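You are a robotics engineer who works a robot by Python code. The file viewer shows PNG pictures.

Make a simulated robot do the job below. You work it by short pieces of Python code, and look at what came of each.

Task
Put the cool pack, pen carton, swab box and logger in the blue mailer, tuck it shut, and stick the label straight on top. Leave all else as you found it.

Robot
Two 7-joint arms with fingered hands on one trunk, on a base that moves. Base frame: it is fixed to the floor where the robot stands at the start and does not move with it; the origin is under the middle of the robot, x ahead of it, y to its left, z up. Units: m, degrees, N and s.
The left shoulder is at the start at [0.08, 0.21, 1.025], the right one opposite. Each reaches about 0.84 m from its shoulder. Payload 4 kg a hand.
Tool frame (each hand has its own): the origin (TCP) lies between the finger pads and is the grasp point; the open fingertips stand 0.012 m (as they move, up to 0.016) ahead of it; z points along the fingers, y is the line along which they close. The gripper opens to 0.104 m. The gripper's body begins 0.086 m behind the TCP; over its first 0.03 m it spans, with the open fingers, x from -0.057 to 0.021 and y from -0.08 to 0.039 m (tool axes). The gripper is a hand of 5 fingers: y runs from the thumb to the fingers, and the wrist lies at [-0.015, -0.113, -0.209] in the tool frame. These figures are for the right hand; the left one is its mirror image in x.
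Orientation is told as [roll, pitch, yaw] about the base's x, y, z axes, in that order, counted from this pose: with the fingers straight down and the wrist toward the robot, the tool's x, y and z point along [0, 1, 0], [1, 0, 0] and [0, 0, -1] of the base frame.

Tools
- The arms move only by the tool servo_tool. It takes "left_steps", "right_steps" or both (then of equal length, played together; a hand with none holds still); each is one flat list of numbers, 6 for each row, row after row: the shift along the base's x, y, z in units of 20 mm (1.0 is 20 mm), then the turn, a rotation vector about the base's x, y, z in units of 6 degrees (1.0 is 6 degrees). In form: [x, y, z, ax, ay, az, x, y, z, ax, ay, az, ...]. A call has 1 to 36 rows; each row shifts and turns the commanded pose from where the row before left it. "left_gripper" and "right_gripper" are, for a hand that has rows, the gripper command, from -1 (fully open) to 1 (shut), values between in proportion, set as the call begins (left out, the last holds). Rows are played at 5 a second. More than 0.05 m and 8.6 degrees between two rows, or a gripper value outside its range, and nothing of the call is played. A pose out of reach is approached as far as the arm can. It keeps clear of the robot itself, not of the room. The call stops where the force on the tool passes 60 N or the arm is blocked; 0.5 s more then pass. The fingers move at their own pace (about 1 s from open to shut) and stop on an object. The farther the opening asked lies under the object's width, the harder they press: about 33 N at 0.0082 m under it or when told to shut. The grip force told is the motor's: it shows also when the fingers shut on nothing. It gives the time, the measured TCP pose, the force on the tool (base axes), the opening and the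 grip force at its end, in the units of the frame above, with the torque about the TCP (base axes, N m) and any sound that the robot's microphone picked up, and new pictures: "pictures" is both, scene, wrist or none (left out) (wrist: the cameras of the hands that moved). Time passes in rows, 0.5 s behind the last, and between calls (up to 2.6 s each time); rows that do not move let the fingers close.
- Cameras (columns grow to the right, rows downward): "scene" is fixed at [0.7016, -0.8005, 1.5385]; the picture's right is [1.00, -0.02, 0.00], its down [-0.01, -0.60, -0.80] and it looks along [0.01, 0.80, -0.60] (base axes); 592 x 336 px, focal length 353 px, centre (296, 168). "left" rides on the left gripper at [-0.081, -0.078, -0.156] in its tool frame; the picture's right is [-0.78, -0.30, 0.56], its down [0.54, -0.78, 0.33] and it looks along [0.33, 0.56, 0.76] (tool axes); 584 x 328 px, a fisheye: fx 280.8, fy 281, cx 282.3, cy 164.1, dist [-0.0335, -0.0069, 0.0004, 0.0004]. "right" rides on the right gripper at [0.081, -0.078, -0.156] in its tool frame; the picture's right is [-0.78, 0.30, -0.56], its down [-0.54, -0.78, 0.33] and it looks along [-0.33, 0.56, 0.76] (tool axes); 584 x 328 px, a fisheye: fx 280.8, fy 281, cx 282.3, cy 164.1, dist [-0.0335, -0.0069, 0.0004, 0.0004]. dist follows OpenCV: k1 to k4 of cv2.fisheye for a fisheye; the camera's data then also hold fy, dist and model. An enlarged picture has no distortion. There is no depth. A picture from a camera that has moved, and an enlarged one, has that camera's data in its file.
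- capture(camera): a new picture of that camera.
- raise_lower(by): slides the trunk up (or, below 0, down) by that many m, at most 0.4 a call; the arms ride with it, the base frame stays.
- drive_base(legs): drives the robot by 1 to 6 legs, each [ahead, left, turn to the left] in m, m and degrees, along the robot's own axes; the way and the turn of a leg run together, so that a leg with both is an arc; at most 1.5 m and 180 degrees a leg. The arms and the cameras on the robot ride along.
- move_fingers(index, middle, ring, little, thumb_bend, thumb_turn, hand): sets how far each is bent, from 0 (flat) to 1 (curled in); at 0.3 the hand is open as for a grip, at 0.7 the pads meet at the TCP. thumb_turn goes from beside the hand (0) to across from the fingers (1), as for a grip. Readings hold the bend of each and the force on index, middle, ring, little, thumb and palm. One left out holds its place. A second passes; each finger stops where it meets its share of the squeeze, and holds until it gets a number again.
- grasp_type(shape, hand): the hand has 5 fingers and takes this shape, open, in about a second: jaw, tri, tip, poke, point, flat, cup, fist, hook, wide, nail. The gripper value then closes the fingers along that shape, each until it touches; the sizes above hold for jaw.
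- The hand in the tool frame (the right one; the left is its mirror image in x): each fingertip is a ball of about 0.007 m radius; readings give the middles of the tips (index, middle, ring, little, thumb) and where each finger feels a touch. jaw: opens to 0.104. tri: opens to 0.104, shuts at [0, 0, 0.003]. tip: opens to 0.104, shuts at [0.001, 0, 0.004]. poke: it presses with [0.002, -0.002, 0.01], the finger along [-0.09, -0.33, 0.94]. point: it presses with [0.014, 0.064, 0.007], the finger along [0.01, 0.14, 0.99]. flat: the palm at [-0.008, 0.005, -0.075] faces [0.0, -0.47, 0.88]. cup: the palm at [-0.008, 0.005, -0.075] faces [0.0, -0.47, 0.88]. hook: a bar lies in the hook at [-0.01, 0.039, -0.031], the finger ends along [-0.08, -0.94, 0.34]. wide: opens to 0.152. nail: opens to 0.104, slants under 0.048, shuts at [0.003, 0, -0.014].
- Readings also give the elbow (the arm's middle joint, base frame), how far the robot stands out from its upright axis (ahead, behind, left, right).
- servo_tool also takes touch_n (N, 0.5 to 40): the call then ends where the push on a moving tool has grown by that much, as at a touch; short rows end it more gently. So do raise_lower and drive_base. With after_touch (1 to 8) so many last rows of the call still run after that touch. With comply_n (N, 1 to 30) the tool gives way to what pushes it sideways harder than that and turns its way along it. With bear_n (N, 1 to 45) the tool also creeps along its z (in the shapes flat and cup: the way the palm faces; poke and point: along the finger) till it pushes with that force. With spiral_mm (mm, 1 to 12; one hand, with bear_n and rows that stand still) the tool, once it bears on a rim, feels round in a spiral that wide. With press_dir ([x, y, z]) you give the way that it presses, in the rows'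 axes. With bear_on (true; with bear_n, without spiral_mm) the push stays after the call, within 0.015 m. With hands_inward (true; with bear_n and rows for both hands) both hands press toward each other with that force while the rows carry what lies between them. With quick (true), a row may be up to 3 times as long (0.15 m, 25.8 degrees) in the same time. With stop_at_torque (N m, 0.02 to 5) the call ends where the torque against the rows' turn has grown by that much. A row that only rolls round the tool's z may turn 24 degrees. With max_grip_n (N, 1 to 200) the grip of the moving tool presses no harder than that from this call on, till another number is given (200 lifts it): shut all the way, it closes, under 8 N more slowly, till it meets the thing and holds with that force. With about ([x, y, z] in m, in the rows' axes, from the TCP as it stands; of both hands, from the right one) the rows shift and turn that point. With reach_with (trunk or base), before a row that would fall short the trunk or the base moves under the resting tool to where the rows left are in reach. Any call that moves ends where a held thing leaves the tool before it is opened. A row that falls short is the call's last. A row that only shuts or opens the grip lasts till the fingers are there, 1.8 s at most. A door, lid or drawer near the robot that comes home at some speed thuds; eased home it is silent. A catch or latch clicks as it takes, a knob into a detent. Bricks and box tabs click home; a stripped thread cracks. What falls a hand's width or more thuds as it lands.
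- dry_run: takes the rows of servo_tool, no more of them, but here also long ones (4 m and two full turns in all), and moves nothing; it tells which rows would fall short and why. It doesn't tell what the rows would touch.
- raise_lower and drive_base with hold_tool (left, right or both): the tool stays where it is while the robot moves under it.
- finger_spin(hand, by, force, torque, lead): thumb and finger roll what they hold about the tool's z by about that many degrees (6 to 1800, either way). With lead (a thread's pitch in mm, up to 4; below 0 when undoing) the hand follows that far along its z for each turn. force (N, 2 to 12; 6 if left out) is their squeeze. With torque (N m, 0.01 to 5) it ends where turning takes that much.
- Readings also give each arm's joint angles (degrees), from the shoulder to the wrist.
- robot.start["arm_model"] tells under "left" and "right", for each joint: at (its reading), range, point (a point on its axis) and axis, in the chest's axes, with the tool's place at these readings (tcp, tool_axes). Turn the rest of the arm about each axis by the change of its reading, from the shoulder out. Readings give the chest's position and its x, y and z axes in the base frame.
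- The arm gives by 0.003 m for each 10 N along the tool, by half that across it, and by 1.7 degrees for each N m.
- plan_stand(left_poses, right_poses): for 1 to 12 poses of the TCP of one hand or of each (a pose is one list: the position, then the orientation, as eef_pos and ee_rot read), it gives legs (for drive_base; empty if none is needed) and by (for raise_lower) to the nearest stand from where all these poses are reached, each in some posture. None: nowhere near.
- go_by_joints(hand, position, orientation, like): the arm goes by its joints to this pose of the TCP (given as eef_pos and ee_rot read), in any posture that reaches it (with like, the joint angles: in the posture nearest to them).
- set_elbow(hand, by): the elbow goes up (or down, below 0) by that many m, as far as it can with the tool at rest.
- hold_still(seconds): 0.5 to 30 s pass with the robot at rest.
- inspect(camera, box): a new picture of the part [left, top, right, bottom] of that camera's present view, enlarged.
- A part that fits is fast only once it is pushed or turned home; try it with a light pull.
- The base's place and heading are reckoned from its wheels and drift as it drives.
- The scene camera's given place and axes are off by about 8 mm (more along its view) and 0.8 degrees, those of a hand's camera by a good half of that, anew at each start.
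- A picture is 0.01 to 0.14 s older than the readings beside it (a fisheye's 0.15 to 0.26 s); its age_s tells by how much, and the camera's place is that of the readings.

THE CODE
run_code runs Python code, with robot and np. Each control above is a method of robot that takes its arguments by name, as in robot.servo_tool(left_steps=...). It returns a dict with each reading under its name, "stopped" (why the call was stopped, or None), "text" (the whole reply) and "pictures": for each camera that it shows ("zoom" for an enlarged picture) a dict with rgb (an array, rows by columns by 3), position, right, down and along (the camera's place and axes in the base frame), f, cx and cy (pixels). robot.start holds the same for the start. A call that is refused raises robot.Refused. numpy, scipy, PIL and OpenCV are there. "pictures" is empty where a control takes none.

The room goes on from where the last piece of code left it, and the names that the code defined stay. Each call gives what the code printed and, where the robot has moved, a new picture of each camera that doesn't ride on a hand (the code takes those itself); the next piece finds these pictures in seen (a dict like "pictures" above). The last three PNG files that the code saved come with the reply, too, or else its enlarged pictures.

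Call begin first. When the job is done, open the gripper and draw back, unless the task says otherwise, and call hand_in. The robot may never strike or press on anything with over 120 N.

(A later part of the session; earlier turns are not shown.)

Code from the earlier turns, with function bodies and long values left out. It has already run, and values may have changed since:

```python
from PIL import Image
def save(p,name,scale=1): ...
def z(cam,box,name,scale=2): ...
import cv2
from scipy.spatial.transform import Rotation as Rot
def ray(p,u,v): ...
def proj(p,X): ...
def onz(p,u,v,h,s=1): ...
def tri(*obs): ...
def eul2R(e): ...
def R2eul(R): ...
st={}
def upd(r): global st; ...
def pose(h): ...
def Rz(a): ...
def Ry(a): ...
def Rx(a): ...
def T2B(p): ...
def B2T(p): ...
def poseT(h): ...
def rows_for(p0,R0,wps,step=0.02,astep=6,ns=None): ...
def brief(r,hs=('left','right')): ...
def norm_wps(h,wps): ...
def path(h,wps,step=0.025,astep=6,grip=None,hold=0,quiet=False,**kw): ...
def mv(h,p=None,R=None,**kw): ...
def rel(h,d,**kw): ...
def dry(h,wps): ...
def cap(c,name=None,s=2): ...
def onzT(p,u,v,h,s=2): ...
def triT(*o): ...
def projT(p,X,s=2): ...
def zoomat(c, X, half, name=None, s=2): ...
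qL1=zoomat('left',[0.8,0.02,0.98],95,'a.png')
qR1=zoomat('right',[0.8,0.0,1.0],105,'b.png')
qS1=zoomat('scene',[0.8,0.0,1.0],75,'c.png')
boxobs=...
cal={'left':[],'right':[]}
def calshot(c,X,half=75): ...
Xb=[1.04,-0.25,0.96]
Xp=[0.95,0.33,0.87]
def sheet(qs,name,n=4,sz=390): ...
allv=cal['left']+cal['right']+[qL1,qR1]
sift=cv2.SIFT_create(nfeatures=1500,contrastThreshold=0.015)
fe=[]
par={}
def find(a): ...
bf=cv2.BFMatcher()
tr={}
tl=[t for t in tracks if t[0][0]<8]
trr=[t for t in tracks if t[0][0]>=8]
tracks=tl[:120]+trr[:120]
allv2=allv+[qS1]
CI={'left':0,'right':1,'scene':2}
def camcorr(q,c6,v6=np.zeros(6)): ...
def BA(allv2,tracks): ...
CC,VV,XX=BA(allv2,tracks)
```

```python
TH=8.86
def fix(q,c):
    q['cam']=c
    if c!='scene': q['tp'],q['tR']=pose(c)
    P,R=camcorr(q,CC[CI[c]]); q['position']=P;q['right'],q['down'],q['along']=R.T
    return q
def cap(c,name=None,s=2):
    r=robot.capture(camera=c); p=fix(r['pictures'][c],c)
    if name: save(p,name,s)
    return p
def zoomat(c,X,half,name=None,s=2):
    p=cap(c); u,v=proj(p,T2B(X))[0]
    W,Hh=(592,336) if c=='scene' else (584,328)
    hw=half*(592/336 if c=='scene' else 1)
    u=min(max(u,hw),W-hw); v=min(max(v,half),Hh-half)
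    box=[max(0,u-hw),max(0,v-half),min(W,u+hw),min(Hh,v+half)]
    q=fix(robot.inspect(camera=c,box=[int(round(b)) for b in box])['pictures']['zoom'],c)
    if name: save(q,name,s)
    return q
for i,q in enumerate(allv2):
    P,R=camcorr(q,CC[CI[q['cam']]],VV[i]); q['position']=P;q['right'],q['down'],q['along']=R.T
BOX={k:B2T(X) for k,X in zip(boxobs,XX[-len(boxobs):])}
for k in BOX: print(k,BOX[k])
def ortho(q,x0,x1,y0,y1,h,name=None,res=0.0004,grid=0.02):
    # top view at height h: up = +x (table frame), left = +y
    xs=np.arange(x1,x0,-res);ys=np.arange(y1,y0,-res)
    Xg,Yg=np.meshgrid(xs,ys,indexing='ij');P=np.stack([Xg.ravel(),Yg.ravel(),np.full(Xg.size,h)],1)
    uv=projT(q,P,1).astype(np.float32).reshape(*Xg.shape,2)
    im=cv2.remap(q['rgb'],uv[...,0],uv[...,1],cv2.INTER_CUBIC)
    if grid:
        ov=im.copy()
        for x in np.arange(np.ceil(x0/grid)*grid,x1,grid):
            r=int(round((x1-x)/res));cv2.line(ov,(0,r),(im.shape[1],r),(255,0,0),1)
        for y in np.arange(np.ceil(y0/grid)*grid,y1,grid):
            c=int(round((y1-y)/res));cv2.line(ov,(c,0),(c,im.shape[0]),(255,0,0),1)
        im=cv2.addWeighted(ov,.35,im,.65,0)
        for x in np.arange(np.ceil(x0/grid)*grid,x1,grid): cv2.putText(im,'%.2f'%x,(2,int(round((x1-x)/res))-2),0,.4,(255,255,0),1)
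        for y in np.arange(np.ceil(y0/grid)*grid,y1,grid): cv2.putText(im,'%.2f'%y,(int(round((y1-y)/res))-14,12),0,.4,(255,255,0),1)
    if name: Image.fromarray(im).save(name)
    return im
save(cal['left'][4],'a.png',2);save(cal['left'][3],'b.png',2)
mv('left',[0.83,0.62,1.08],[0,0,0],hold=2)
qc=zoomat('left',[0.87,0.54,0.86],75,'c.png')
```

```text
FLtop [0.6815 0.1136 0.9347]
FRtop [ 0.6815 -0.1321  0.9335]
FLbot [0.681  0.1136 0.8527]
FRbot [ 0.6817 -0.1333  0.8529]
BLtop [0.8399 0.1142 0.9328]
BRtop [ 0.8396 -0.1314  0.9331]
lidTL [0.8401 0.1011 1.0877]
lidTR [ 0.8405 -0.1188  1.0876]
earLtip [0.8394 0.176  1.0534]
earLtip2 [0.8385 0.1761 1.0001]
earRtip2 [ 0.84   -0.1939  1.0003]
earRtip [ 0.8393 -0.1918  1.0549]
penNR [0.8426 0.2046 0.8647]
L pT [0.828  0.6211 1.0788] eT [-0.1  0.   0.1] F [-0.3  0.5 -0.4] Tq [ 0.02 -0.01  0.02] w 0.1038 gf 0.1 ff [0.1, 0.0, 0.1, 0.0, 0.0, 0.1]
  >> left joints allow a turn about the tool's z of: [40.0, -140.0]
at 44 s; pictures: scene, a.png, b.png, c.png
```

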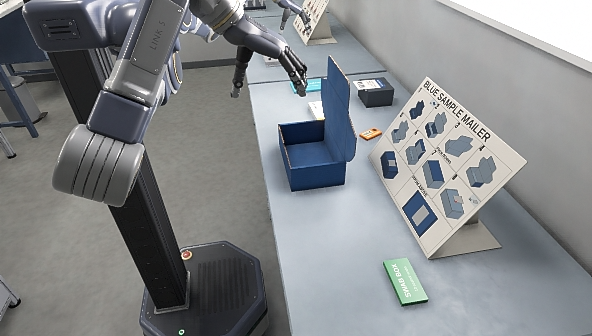

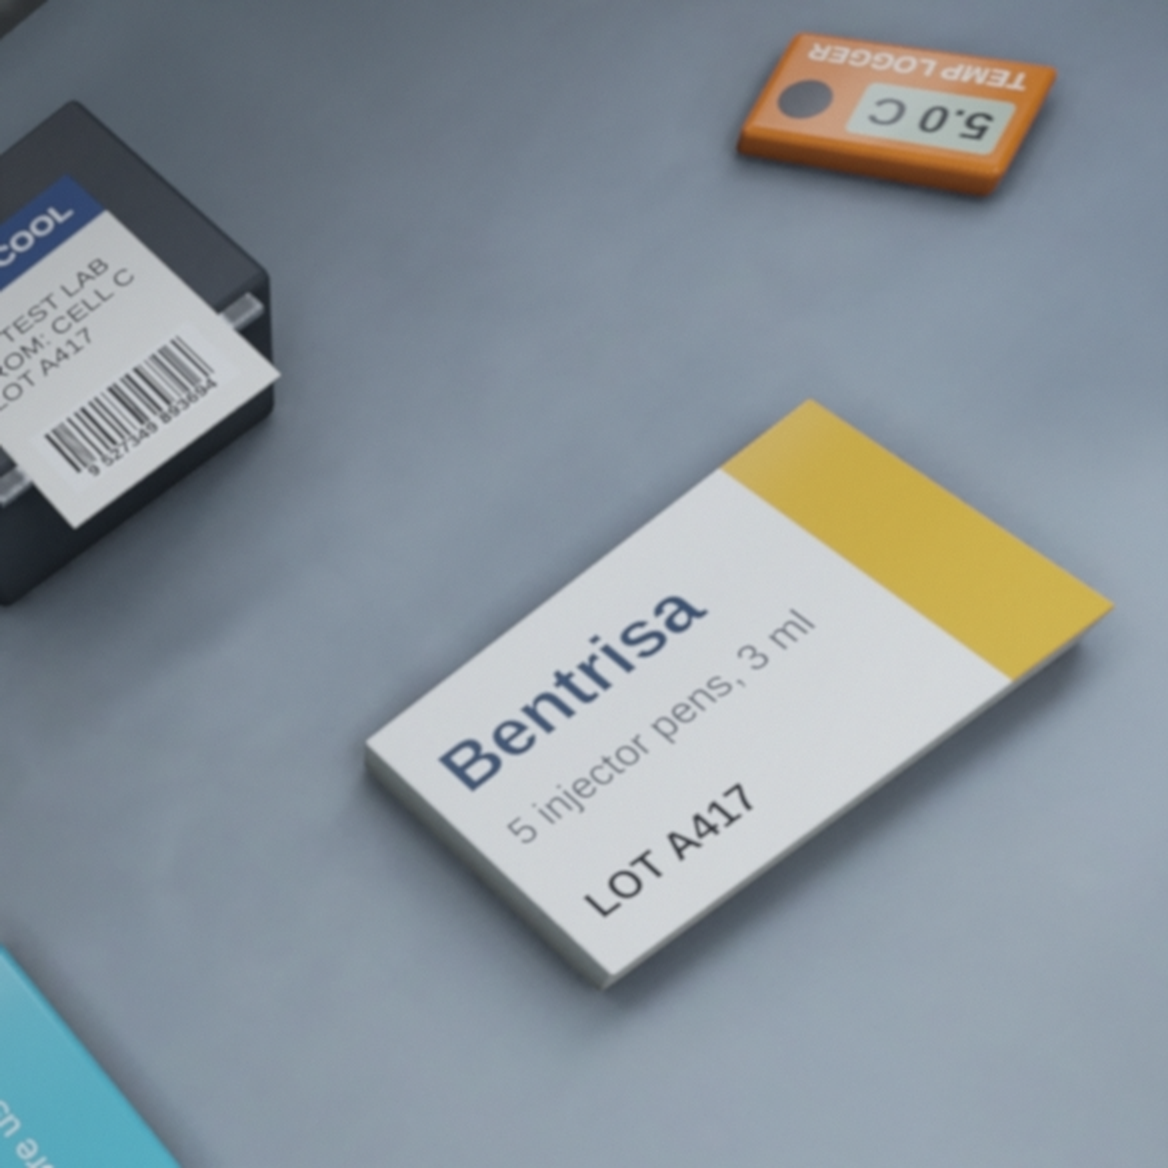

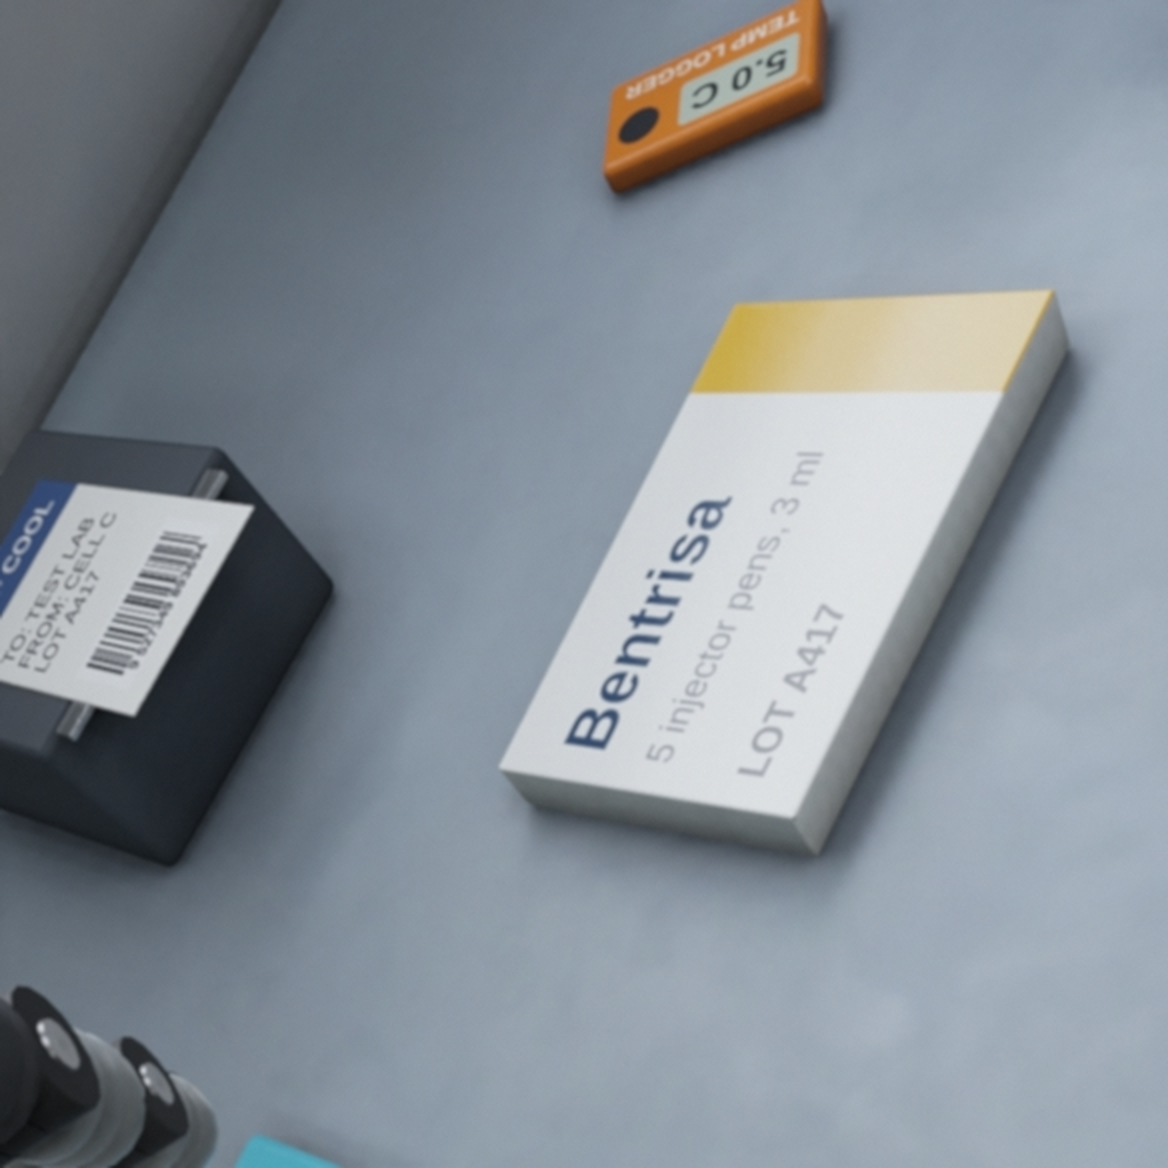

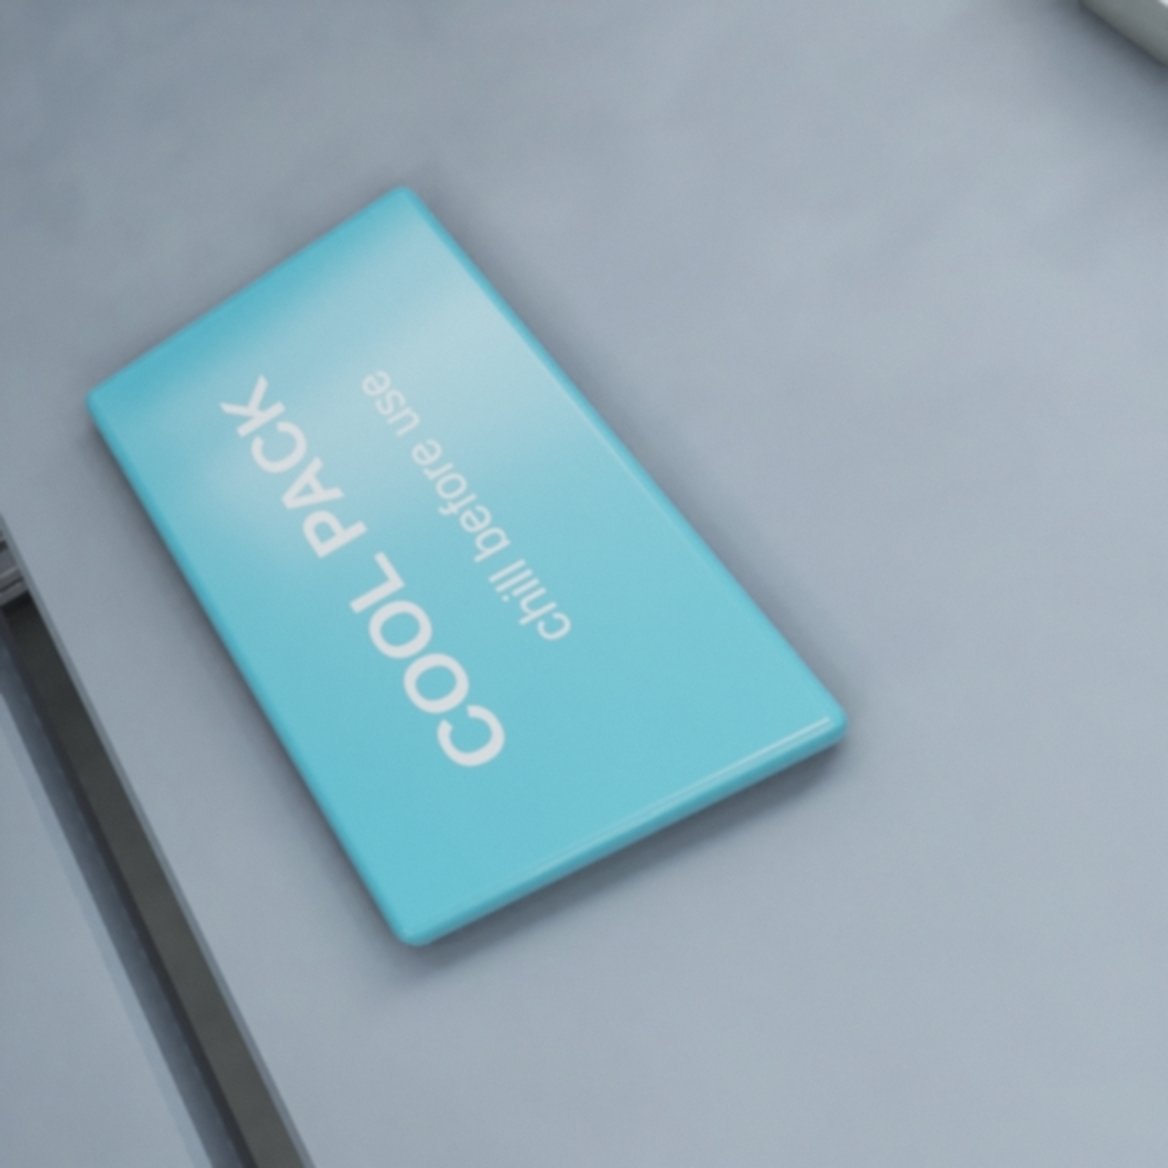

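```python
A,B=cal['left'][4],cal['left'][3]
for n,a,b in [('pen FL',(366,744),(500,769)),('pen NL',(611,976),(795,819)),('pen NR',(1114,605),(1053,290)),('pen FR',(810,398),(736,304)),('pen NL bot',(604,990),(819,856)),('lab NL',(76,528),(135,716)),('lab NR',(281,375),(253,505)),('lab FR',(68,175),(41,480)),('log btn',(805,99),(639,125)),('disp bot',(6,606),(175,866)),('disp topR',(268,277),(218,449))]:
    print(n,*triT((A,*a,2),(B,*b,2)))
print('logger',[onzT(A,u,v,0.862) for u,v in [(795,31),(1059,66),(998,178),(737,133)]])
for h in [0.860,0.865,0.87]: print('cool',h,[onzT(qc,u,v,h) for u,v in [(403,182),(83,399),(408,935),(846,716)]])
print(triT((qc,846,716,2),(qR1,137,66,2)),triT((qc,403,184,2),(qR1,428,82,2)))
mv('right',[0.80,-0.54,1.08],[0,0,0],hold=2)
qs=zoomat('right',[0.87,-0.48,0.86],75,'a.png')
```

```text
pen FL [0.9364 0.3714 0.8652] [0.0002 0.0002]
pen NL [0.8377 0.3668 0.8644] [0.0003 0.0003]
pen NR [0.8448 0.2033 0.8654] [0.0001 0.0001]
pen FR [0.9441 0.2066 0.8643] [0.0001 0.0001]
pen NL bot [0.8376 0.3659 0.8446] [0.0003 0.0003]
lab NL [1.032  0.405  0.9197] [0.0001 0.0001]
lab NR [1.0303 0.3294 0.921 ] [0.0002 0.0002]
lab FR [1.1443 0.3277 0.92  ] [0.0001 0.0001]
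log btn [1.0312 0.1266 0.8557] [0.0001 0.0001]
disp bot [1.0669 0.4247 0.8452] [0. 0.]
disp topR [1.0623 0.3098 0.9196] [0. 0.]
logger [array([1.0503, 0.115 , 0.862 ]), array([0.9848, 0.0831, 0.862 ]), array([0.9669, 0.1207, 0.862 ]), array([1.033 , 0.1519, 0.862 ])]
cool 0.86 [array([0.9591, 0.5031, 0.86  ]), array([0.9549, 0.601 , 0.86  ]), array([0.7995, 0.594 , 0.86  ]), array([0.8029, 0.4978, 0.86  ])]
cool 0.865 [array([0.9563, 0.5035, 0.865 ]), array([0.9521, 0.6001, 0.865 ]), array([0.7988, 0.5932, 0.865 ]), array([0.8022, 0.4983, 0.865 ])]
cool 0.87 [array([0.9534, 0.5039, 0.87  ]), array([0.9493, 0.5992, 0.87  ]), array([0.7981, 0.5924, 0.87  ]), array([0.8014, 0.4988, 0.87  ])]
(array([0.8029, 0.4976, 0.855 ]), array([0.0008, 0.0008])) (array([0.96  , 0.5032, 0.8568]), array([0.0004, 0.0004]))
R pT [ 0.801  -0.5387  1.0795] eT [ 0.2 -0.1 -0.5] F [-0.3  0.4 -0.6] Tq [ 0.01 -0.   -0.03] w 0.1034 gf 0.0 ff [0.1, 0.1, 0.0, 0.0, 0.0, 0.1]
  >> right joints allow a turn about the tool's z of: [160.0, -70.0]
at 47 s; pictures: scene, a.png
```

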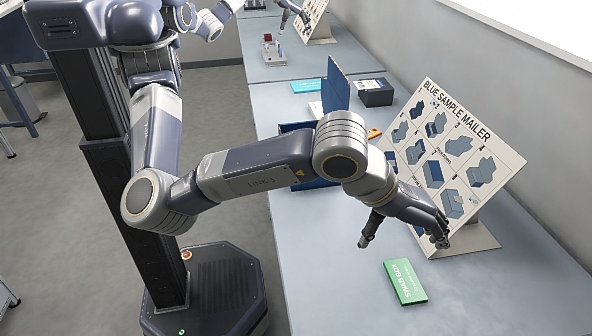

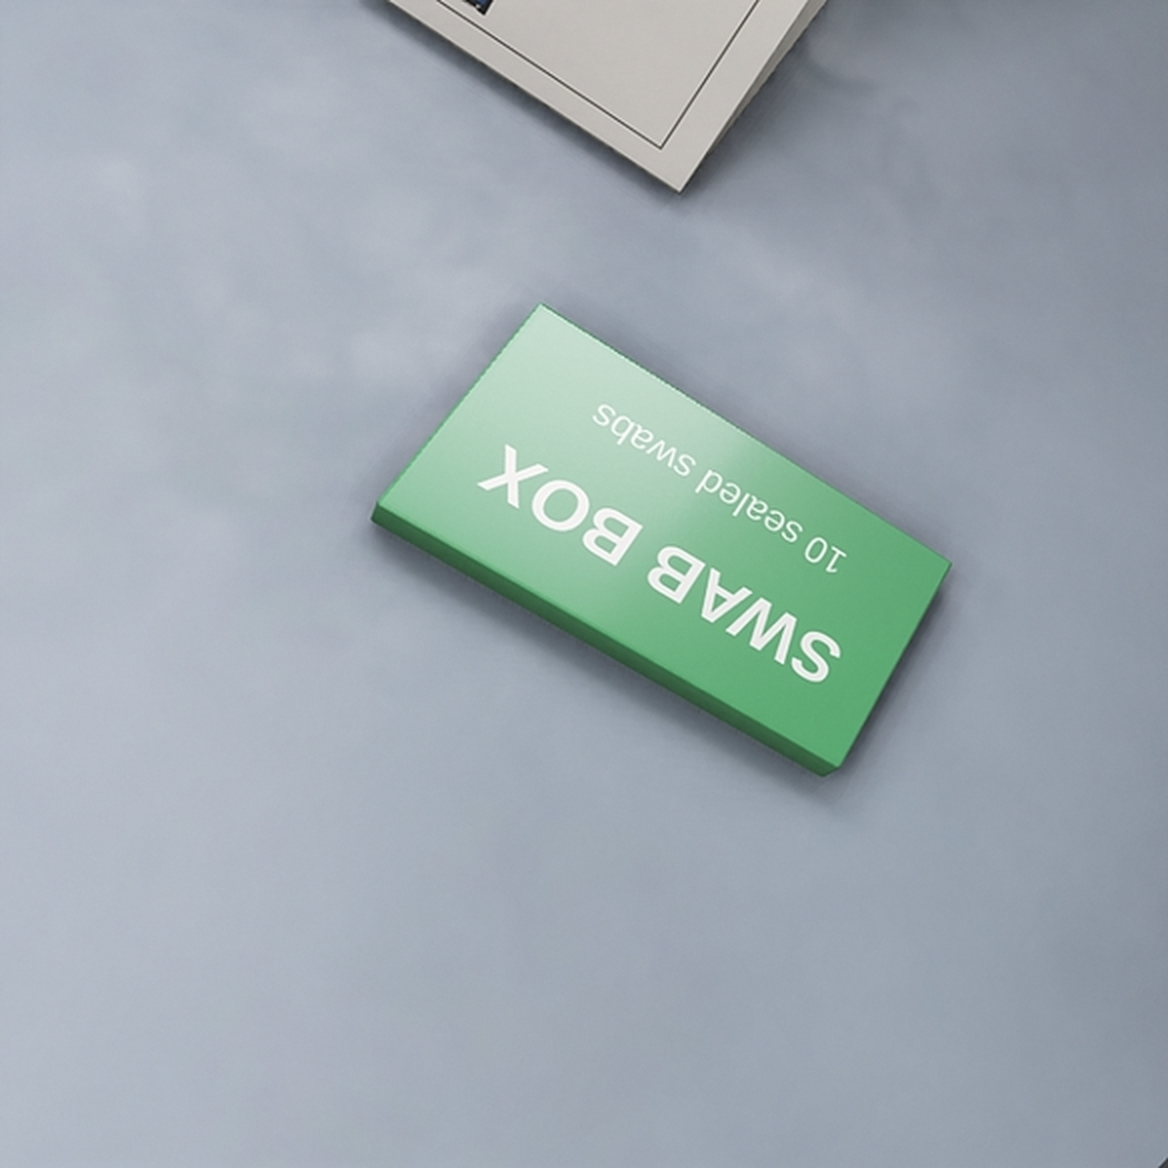

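```python
print([onzT(qs,u,v,0.86) for u,v in [(540,304),(951,565),(838,768),(376,504)]])
r=upd(robot.grasp_type(shape='wide',hand='left')); print(st['left_grip_width'],st['left_fingertips'],st['left_bend'])
def grip(h,g,n=4,**kw):
    r=upd(robot.servo_tool(**{h+'_steps':[0.]*6*n,h+'_gripper':float(g)},**kw)); return r
for g in [-0.7,-0.55,-0.4,-0.25]:
    grip('left',g);print(g,st['left_grip_width'],st['left_fingertips'])
dry('left',[([0.8795,0.549,0.95],[0,0,92]),([0.8795,0.549,0.856],[0,0,92]),([0.8795,0.549,1.0],[0,0,92]),([0.72,0.3,1.02],[0,0,0]),([0.757,-0.01,1.02],[0,0,0]),([0.757,-0.01,0.86],[0,0,0])])
```

```text
[array([ 0.9049, -0.4253,  0.86  ]), array([ 0.9024, -0.5341,  0.86  ]), array([ 0.8457, -0.5327,  0.86  ]), array([ 0.8478, -0.4239,  0.86  ])]
0.1505 [[-0.0056, 0.0821, -0.0138], [0.011, 0.0823, -0.0117], [0.028, 0.0804, -0.0138], [0.0436, 0.0727, -0.0325], [-0.002, -0.0828, -0.0157]] [0.14, 0.17, 0.16, 0.07, 0.0, 1.0]
-0.7 0.1289 [[-0.0056, 0.0711, -0.0048], [0.0112, 0.0719, -0.0043], [0.0273, 0.072, -0.0073], [0.0421, 0.0681, -0.0276], [0.0006, -0.0725, -0.0064]]
-0.55 0.1174 [[-0.0056, 0.0659, -0.0007], [0.0112, 0.066, -0.0001], [0.0273, 0.0658, -0.0031], [0.0432, 0.0633, -0.024], [0.0001, -0.0671, -0.0013]]
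-0.4 0.0969 [[-0.0057, 0.0573, 0.0023], [0.0109, 0.0602, 0.0033], [0.027, 0.0612, 0.0002], [0.0435, 0.0591, -0.0196], [0.0004, -0.0609, 0.0012]]
-0.25 0.0937 [[-0.0057, 0.0554, 0.0044], [0.0104, 0.0547, 0.0042], [0.0269, 0.0549, -0.0003], [0.043, 0.0549, -0.0169], [0.0002, -0.0552, 0.0029]]
every row is in reach
left fingertips at the last pose, as now bent (base frame): [[0.805, 0.107, 0.857], [0.803, 0.124, 0.857], [0.8, 0.14, 0.861], [0.797, 0.156, 0.878], [0.696, 0.097, 0.857]]
at 58 s; pictures: scene
```

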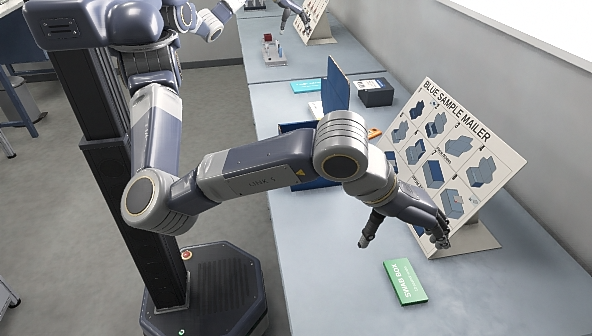

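```python
mv('right',[0.56,-0.56,1.0],[0,0,-10],step=0.035)
mv('left',[0.8795,0.549,0.97],[0,0,92.2],grip=-0.57,hold=2)
mv('left',[0.8795,0.549,0.89],[0,0,92.2],hold=2)
q=cap('left','a.png'); print(st['left_joint angles'],st['left_elbow'])
q=zoomat('scene',[0.88,0.55,0.88],28,'b.png')
```

```text
R pT [ 0.558  -0.5598  0.9998] eT [-0.5  0.1 -9.8] F [-0.2  0.5  0.2] Tq [ 0.    0.01 -0.04] w 0.1034 gf 0.0 ff [0.0, 0.0, 0.1, 0.0, 0.0, 0.0]
  >> right joints allow a turn about the tool's z of: [110.0, -150.0]
L pT [0.8796 0.5473 0.9697] eT [ 0.2 -0.1 91.9] F [-0.1 -0.5  0.5] Tq [ 0.01  0.01 -0.03] w 0.1187 gf 0.1 ff [0.1, 0.1, 0.1, 0.0, 0.0, 0.1]
  >> left joints allow a turn about the tool's z of: [140.0, -40.0]
L pT [0.8792 0.5491 0.8912] eT [-0.2 -0.1 91.9] F [ 0.2  1.1 -0.2] Tq [-0.03 -0.03 -0.03] w 0.1187 gf 0.0 ff [0.1, 0.0, 0.1, 0.0, 0.1, 0.1]
  >> left joints allow a turn about the tool's z of: [130.0, -30.0]
[41.1, 56.8, -53.4, 45.1, 5.2, -85.0, 87.0] [0.4962, 0.4914, 1.096]
at 66 s; pictures: scene, a.png, b.png
```

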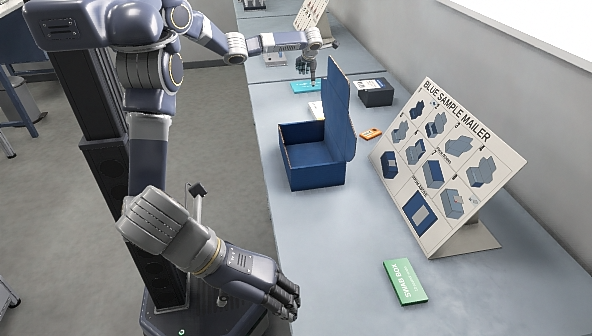

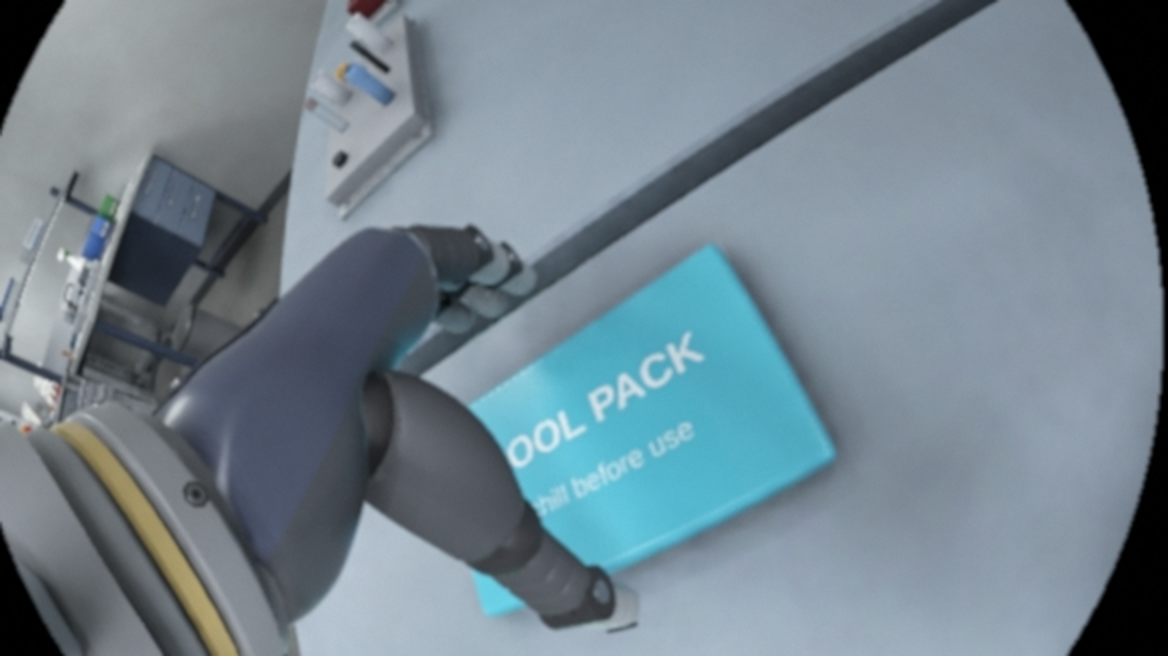

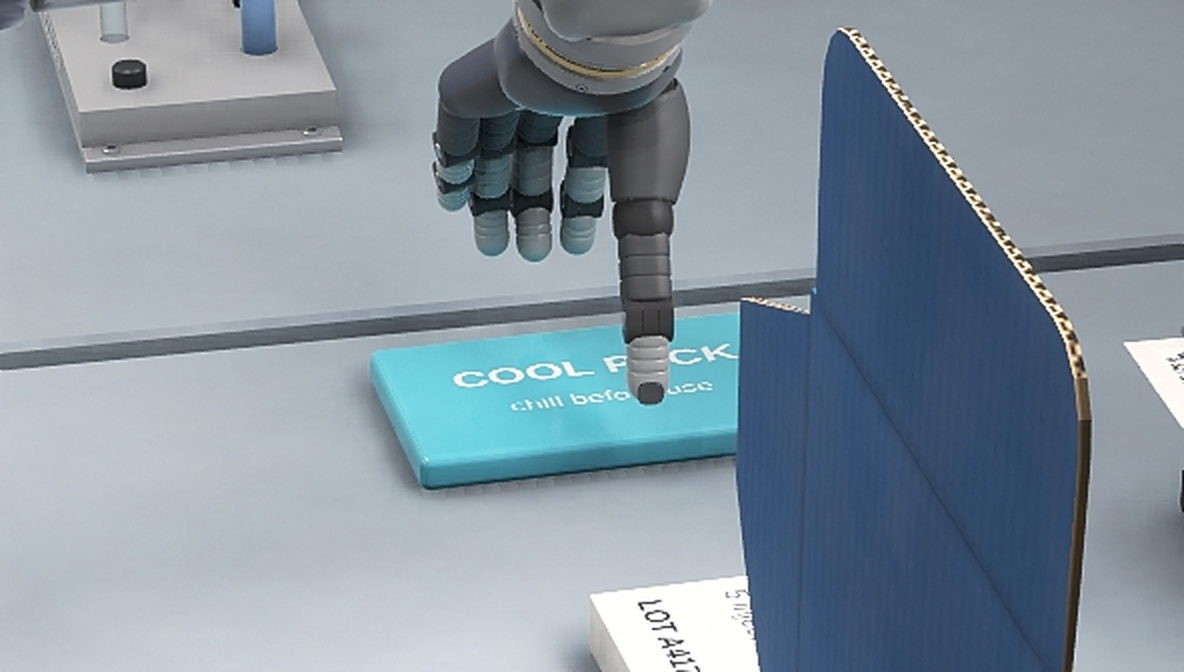

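```python
q=cap('left')
print([onzT(q,u,v,0.856) for u,v in [(713,243),(836,455),(487,617)]])
mv('left',[0.884,0.549,0.872],[0,0,92.2],hold=1)
r=mv('left',[0.884,0.549,0.84],[0,0,92.2],step=0.002,touch_n=3)
print(st['left_fingertips'])
q=cap('left','a.png');q=zoomat('scene',[0.88,0.55,0.88],28,'b.png')
```

```text
[array([0.9556, 0.6005, 0.856 ]), array([0.9594, 0.5016, 0.856 ]), array([0.8007, 0.4965, 0.856 ])]
L pT [0.8859 0.5499 0.8718] eT [ 0.1  0.  92.3] F [-0.4  0.2  0.2] Tq [-0.01 -0.01  0.  ] w 0.1187 gf 0.0 ff [0.0, 0.0, 0.0, 0.0, 0.1, 0.0]
  >> left joints allow a turn about the tool's z of: [130.0, -20.0]
L pT [0.884  0.5489 0.8584] eT [ 0.1 -0.1 92.3] F [-0.2  0.5 -0.1] Tq [ 0.05  0.01 -0.03] w 0.118 gf 0.1 ff [0.1, 0.5, 0.1, 0.1, 0.0, 0.0]
STOPPED: stopped in row 10 (left hand): the force on the tool changed by as much as was asked; the commanded pose now lies on the row's line, as far along as the tool got
  >> left joints allow a turn about the tool's z of: [120.0, -20.0] | stopped in row 10 (left hand): the force on the tool changed by as much as was asked; the commanded pose now lies on the row's line, as far along as the tool got
[[-0.0063, 0.0661, -0.0021], [0.0111, 0.0677, 0.0003], [0.0267, 0.0662, -0.0038], [0.0432, 0.0644, -0.0239], [0.0, -0.0681, -0.0018]]
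at 69 s; pictures: scene, a.png, b.png
```

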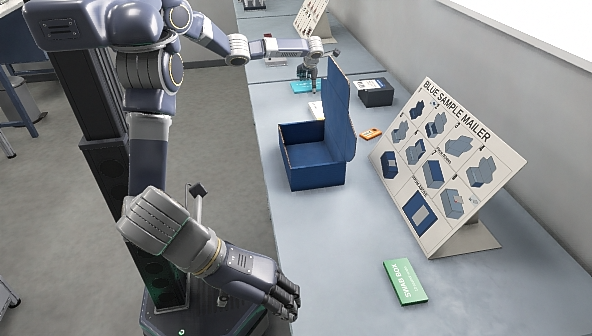

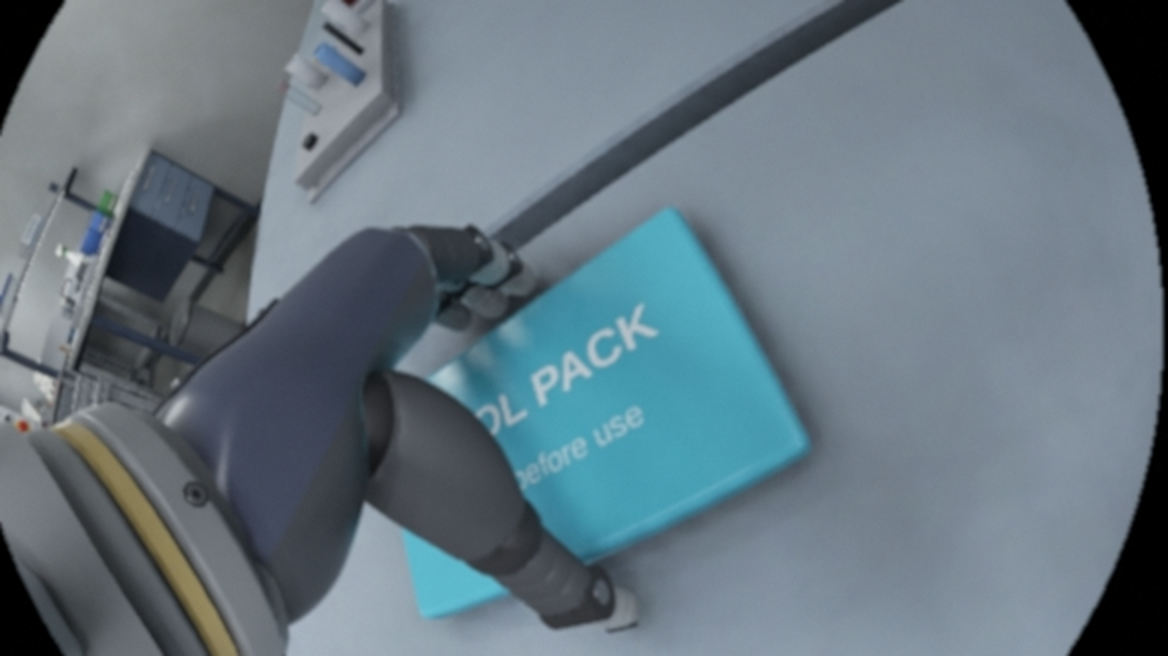

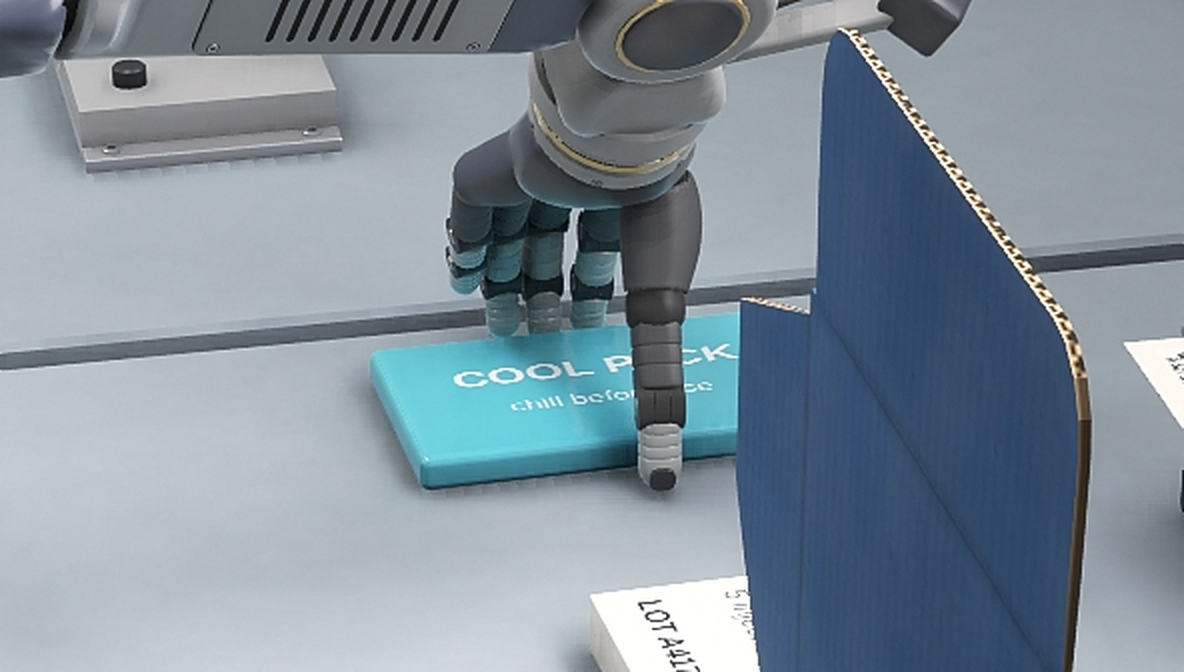

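```python
mv('left',[0.884,0.549,0.8615],[0,0,92.2],hold=1)
r=grip('left',1,n=6,max_grip_n=18); brief(r,['left']); print(st['left_fingertips'])
r=rel('left',[0,0,0.03],step=0.006,hold=3); print(st['left_fingertips'])
q=cap('left','a.png');q=zoomat('scene',[0.88,0.55,0.88],28,'b.png')
```

```text
L pT [0.8832 0.5491 0.8586] eT [ 0.1  0.  92.3] F [-1.1  0.7 -0.3] Tq [ 0.01 -0.01  0.  ] w 0.1179 gf 0.1 ff [0.0, 0.0, 0.0, 0.0, 0.0, 0.1]
  >> left joints allow a turn about the tool's z of: [120.0, -20.0]
L pT [0.8838 0.5469 0.861 ] eT [-0.  -0.1 92.2] F [-0.9 -0.4  3.2] Tq [ 0.04  0.01 -0.07] w 0.0956 gf 17.7 ff [9.0, 7.9, 2.1, 0.0, 18.0, 0.0]
  >> left joints allow a turn about the tool's z of: [120.0, -20.0]
[[-0.0064, 0.0541, 0.0042], [0.0109, 0.0532, 0.0035], [0.0272, 0.054, 0.0004], [0.043, 0.0476, -0.0148], [-0.0003, -0.0579, 0.0015]]
L pT [0.8821 0.5497 0.8899] eT [ 0.1  0.  92.2] F [ 0.   0.1 -2.6] Tq [0.02 0.01 0.02] w 0.0998 gf 18.0 ff [9.0, 6.4, 1.8, 0.1, 17.0, 0.0]
  >> left joints allow a turn about the tool's z of: [130.0, -30.0]
[[-0.0064, 0.0541, 0.0042], [0.0109, 0.0532, 0.0035], [0.0272, 0.054, 0.0004], [0.0426, 0.0497, -0.0143], [-0.0003, -0.0579, 0.0015]]
at 74 s; pictures: scene, a.png, b.png
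```

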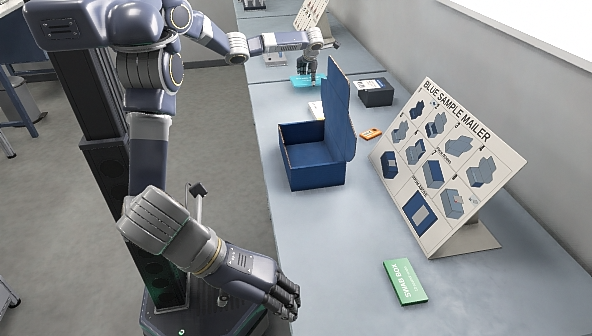

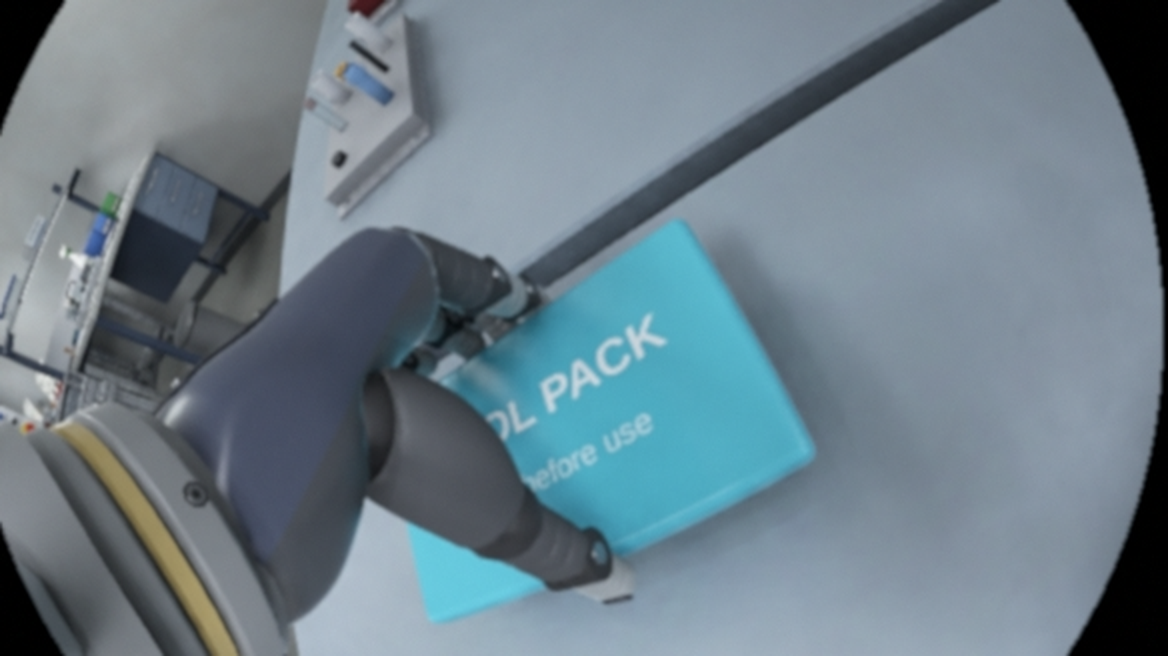

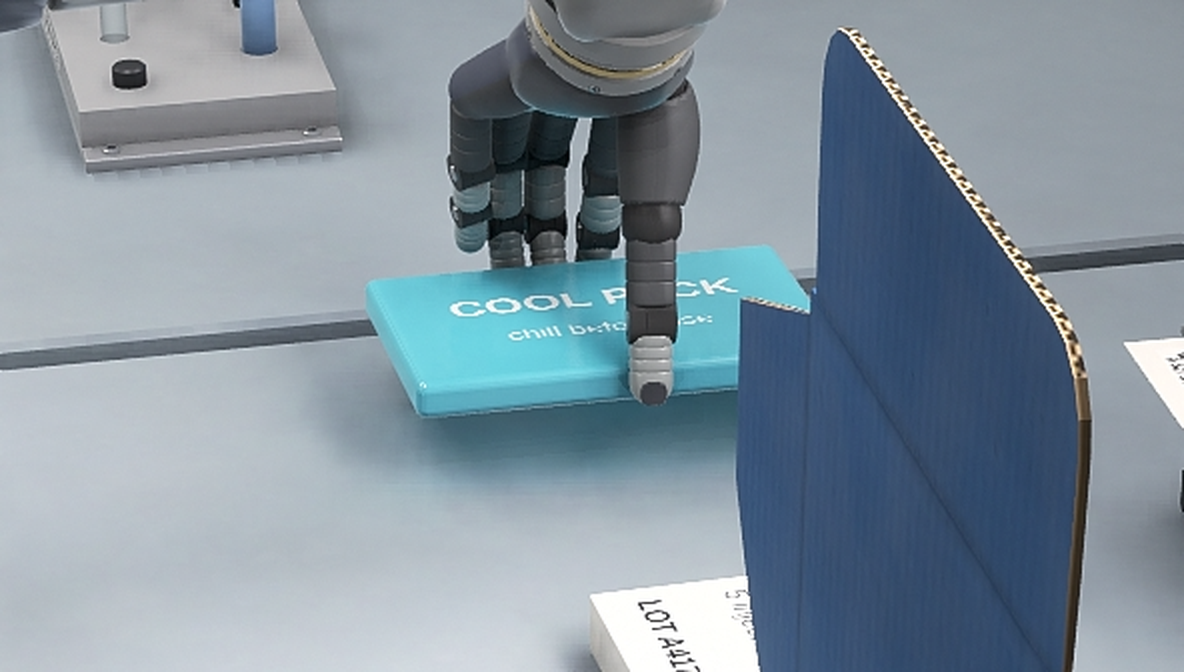

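```python
r=path('left',[([0.87,0.54,0.98],[0,0,92.2]),([0.73,0.33,0.99],[0,0,0]),([0.735,-0.013,0.99],[0,0,0]),([0.758,-0.013,0.965],[0,0,0])],step=0.018,astep=5,hold=2)
print(st['left_joint angles'],st['left_elbow'])
q=cap('left','a.png');q=zoomat('scene',[0.76,0.0,0.95],60,'b.png')
```

```text
L pT [ 0.7584 -0.0151  0.9623] eT [-0.1  0.4 -0.1] F [ 0.5 -0.5 -1.4] Tq [ 0.01 -0.02 -0.04] w 0.1005 gf 17.9 ff [8.9, 5.9, 2.0, 0.0, 16.6, 0.1]
  >> left joints allow a turn about the tool's z of: [230.0, -30.0]
[4.3, 43.0, -68.5, 100.4, 7.3, -99.6, 65.8] [0.543, 0.3565, 1.0447]
at 85 s; pictures: scene, a.png, b.png
```

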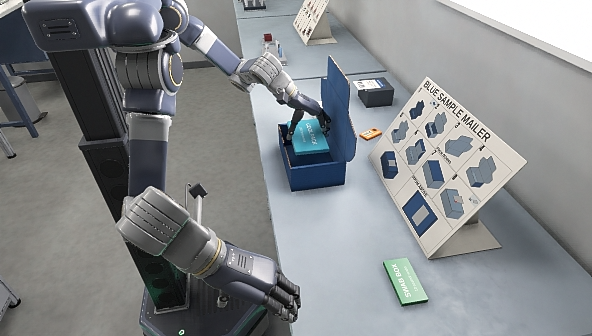

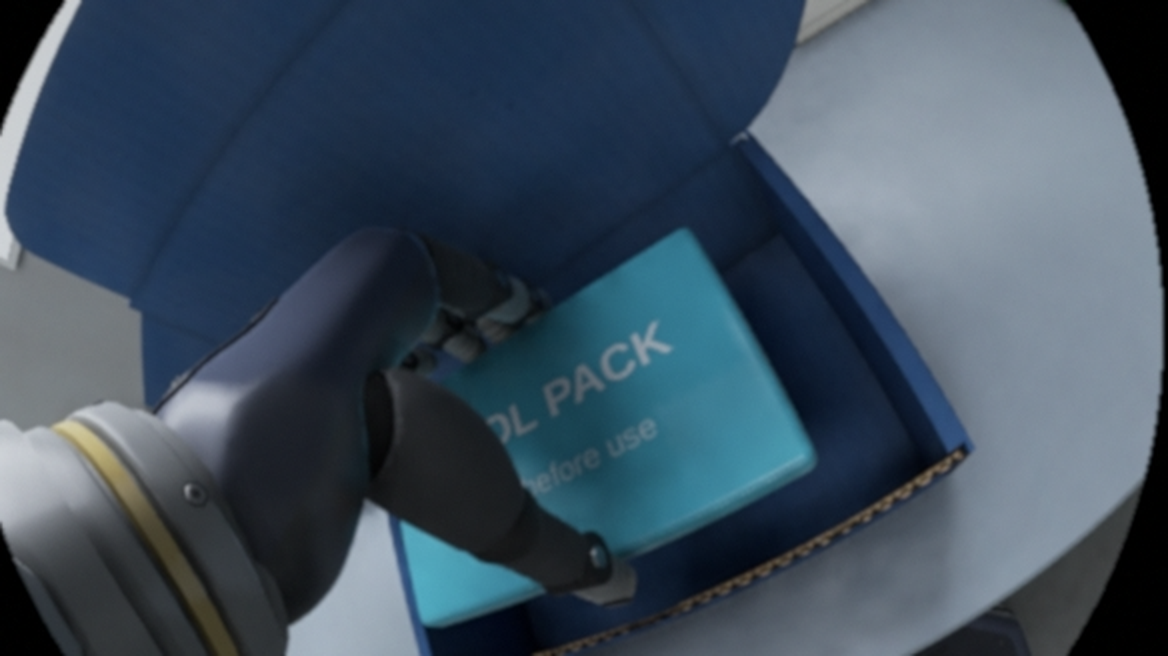

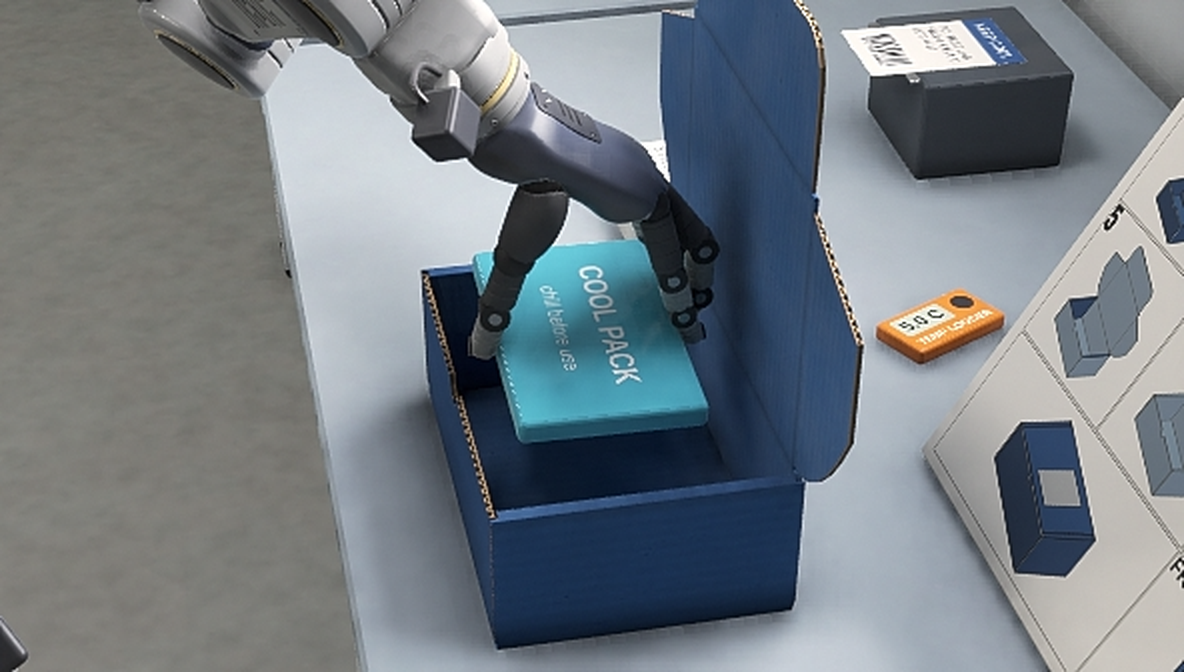

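```python
q=cap('left')
print('FR',onzT(q,974,447,0.933),'BR',onzT(q,748,132,0.933),'front mid',onzT(q,760,572,0.933))
print('pack',[onzT(q,u,v,0.963) for u,v in [(687,227),(817,460),(428,628)]])
mv('left',[0.759,-0.013,0.90],[0,0,0],step=0.006,touch_n=3)
q=cap('left','a.png');q=zoomat('scene',[0.76,0.0,0.92],45,'b.png')
```

```text
FR [ 0.6851 -0.1336  0.933 ] BR [ 0.8424 -0.1321  0.933 ] front mid [ 0.6856 -0.0522  0.933 ]
pack [array([ 0.796 , -0.0879,  0.963 ]), array([ 0.7053, -0.0874,  0.963 ]), array([0.7075, 0.0697, 0.963 ])]
L pT [ 0.7589 -0.0117  0.9006] eT [-0.1  0.  -0.2] F [-0.2 -0.5 -2.2] Tq [-0.03  0.02  0.  ] w 0.1005 gf 18.1 ff [8.2, 6.1, 2.3, 0.0, 16.6, 0.0]
  >> left joints allow a turn about the tool's z of: [220.0, -50.0]
at 88 s; pictures: scene, a.png, b.png
```

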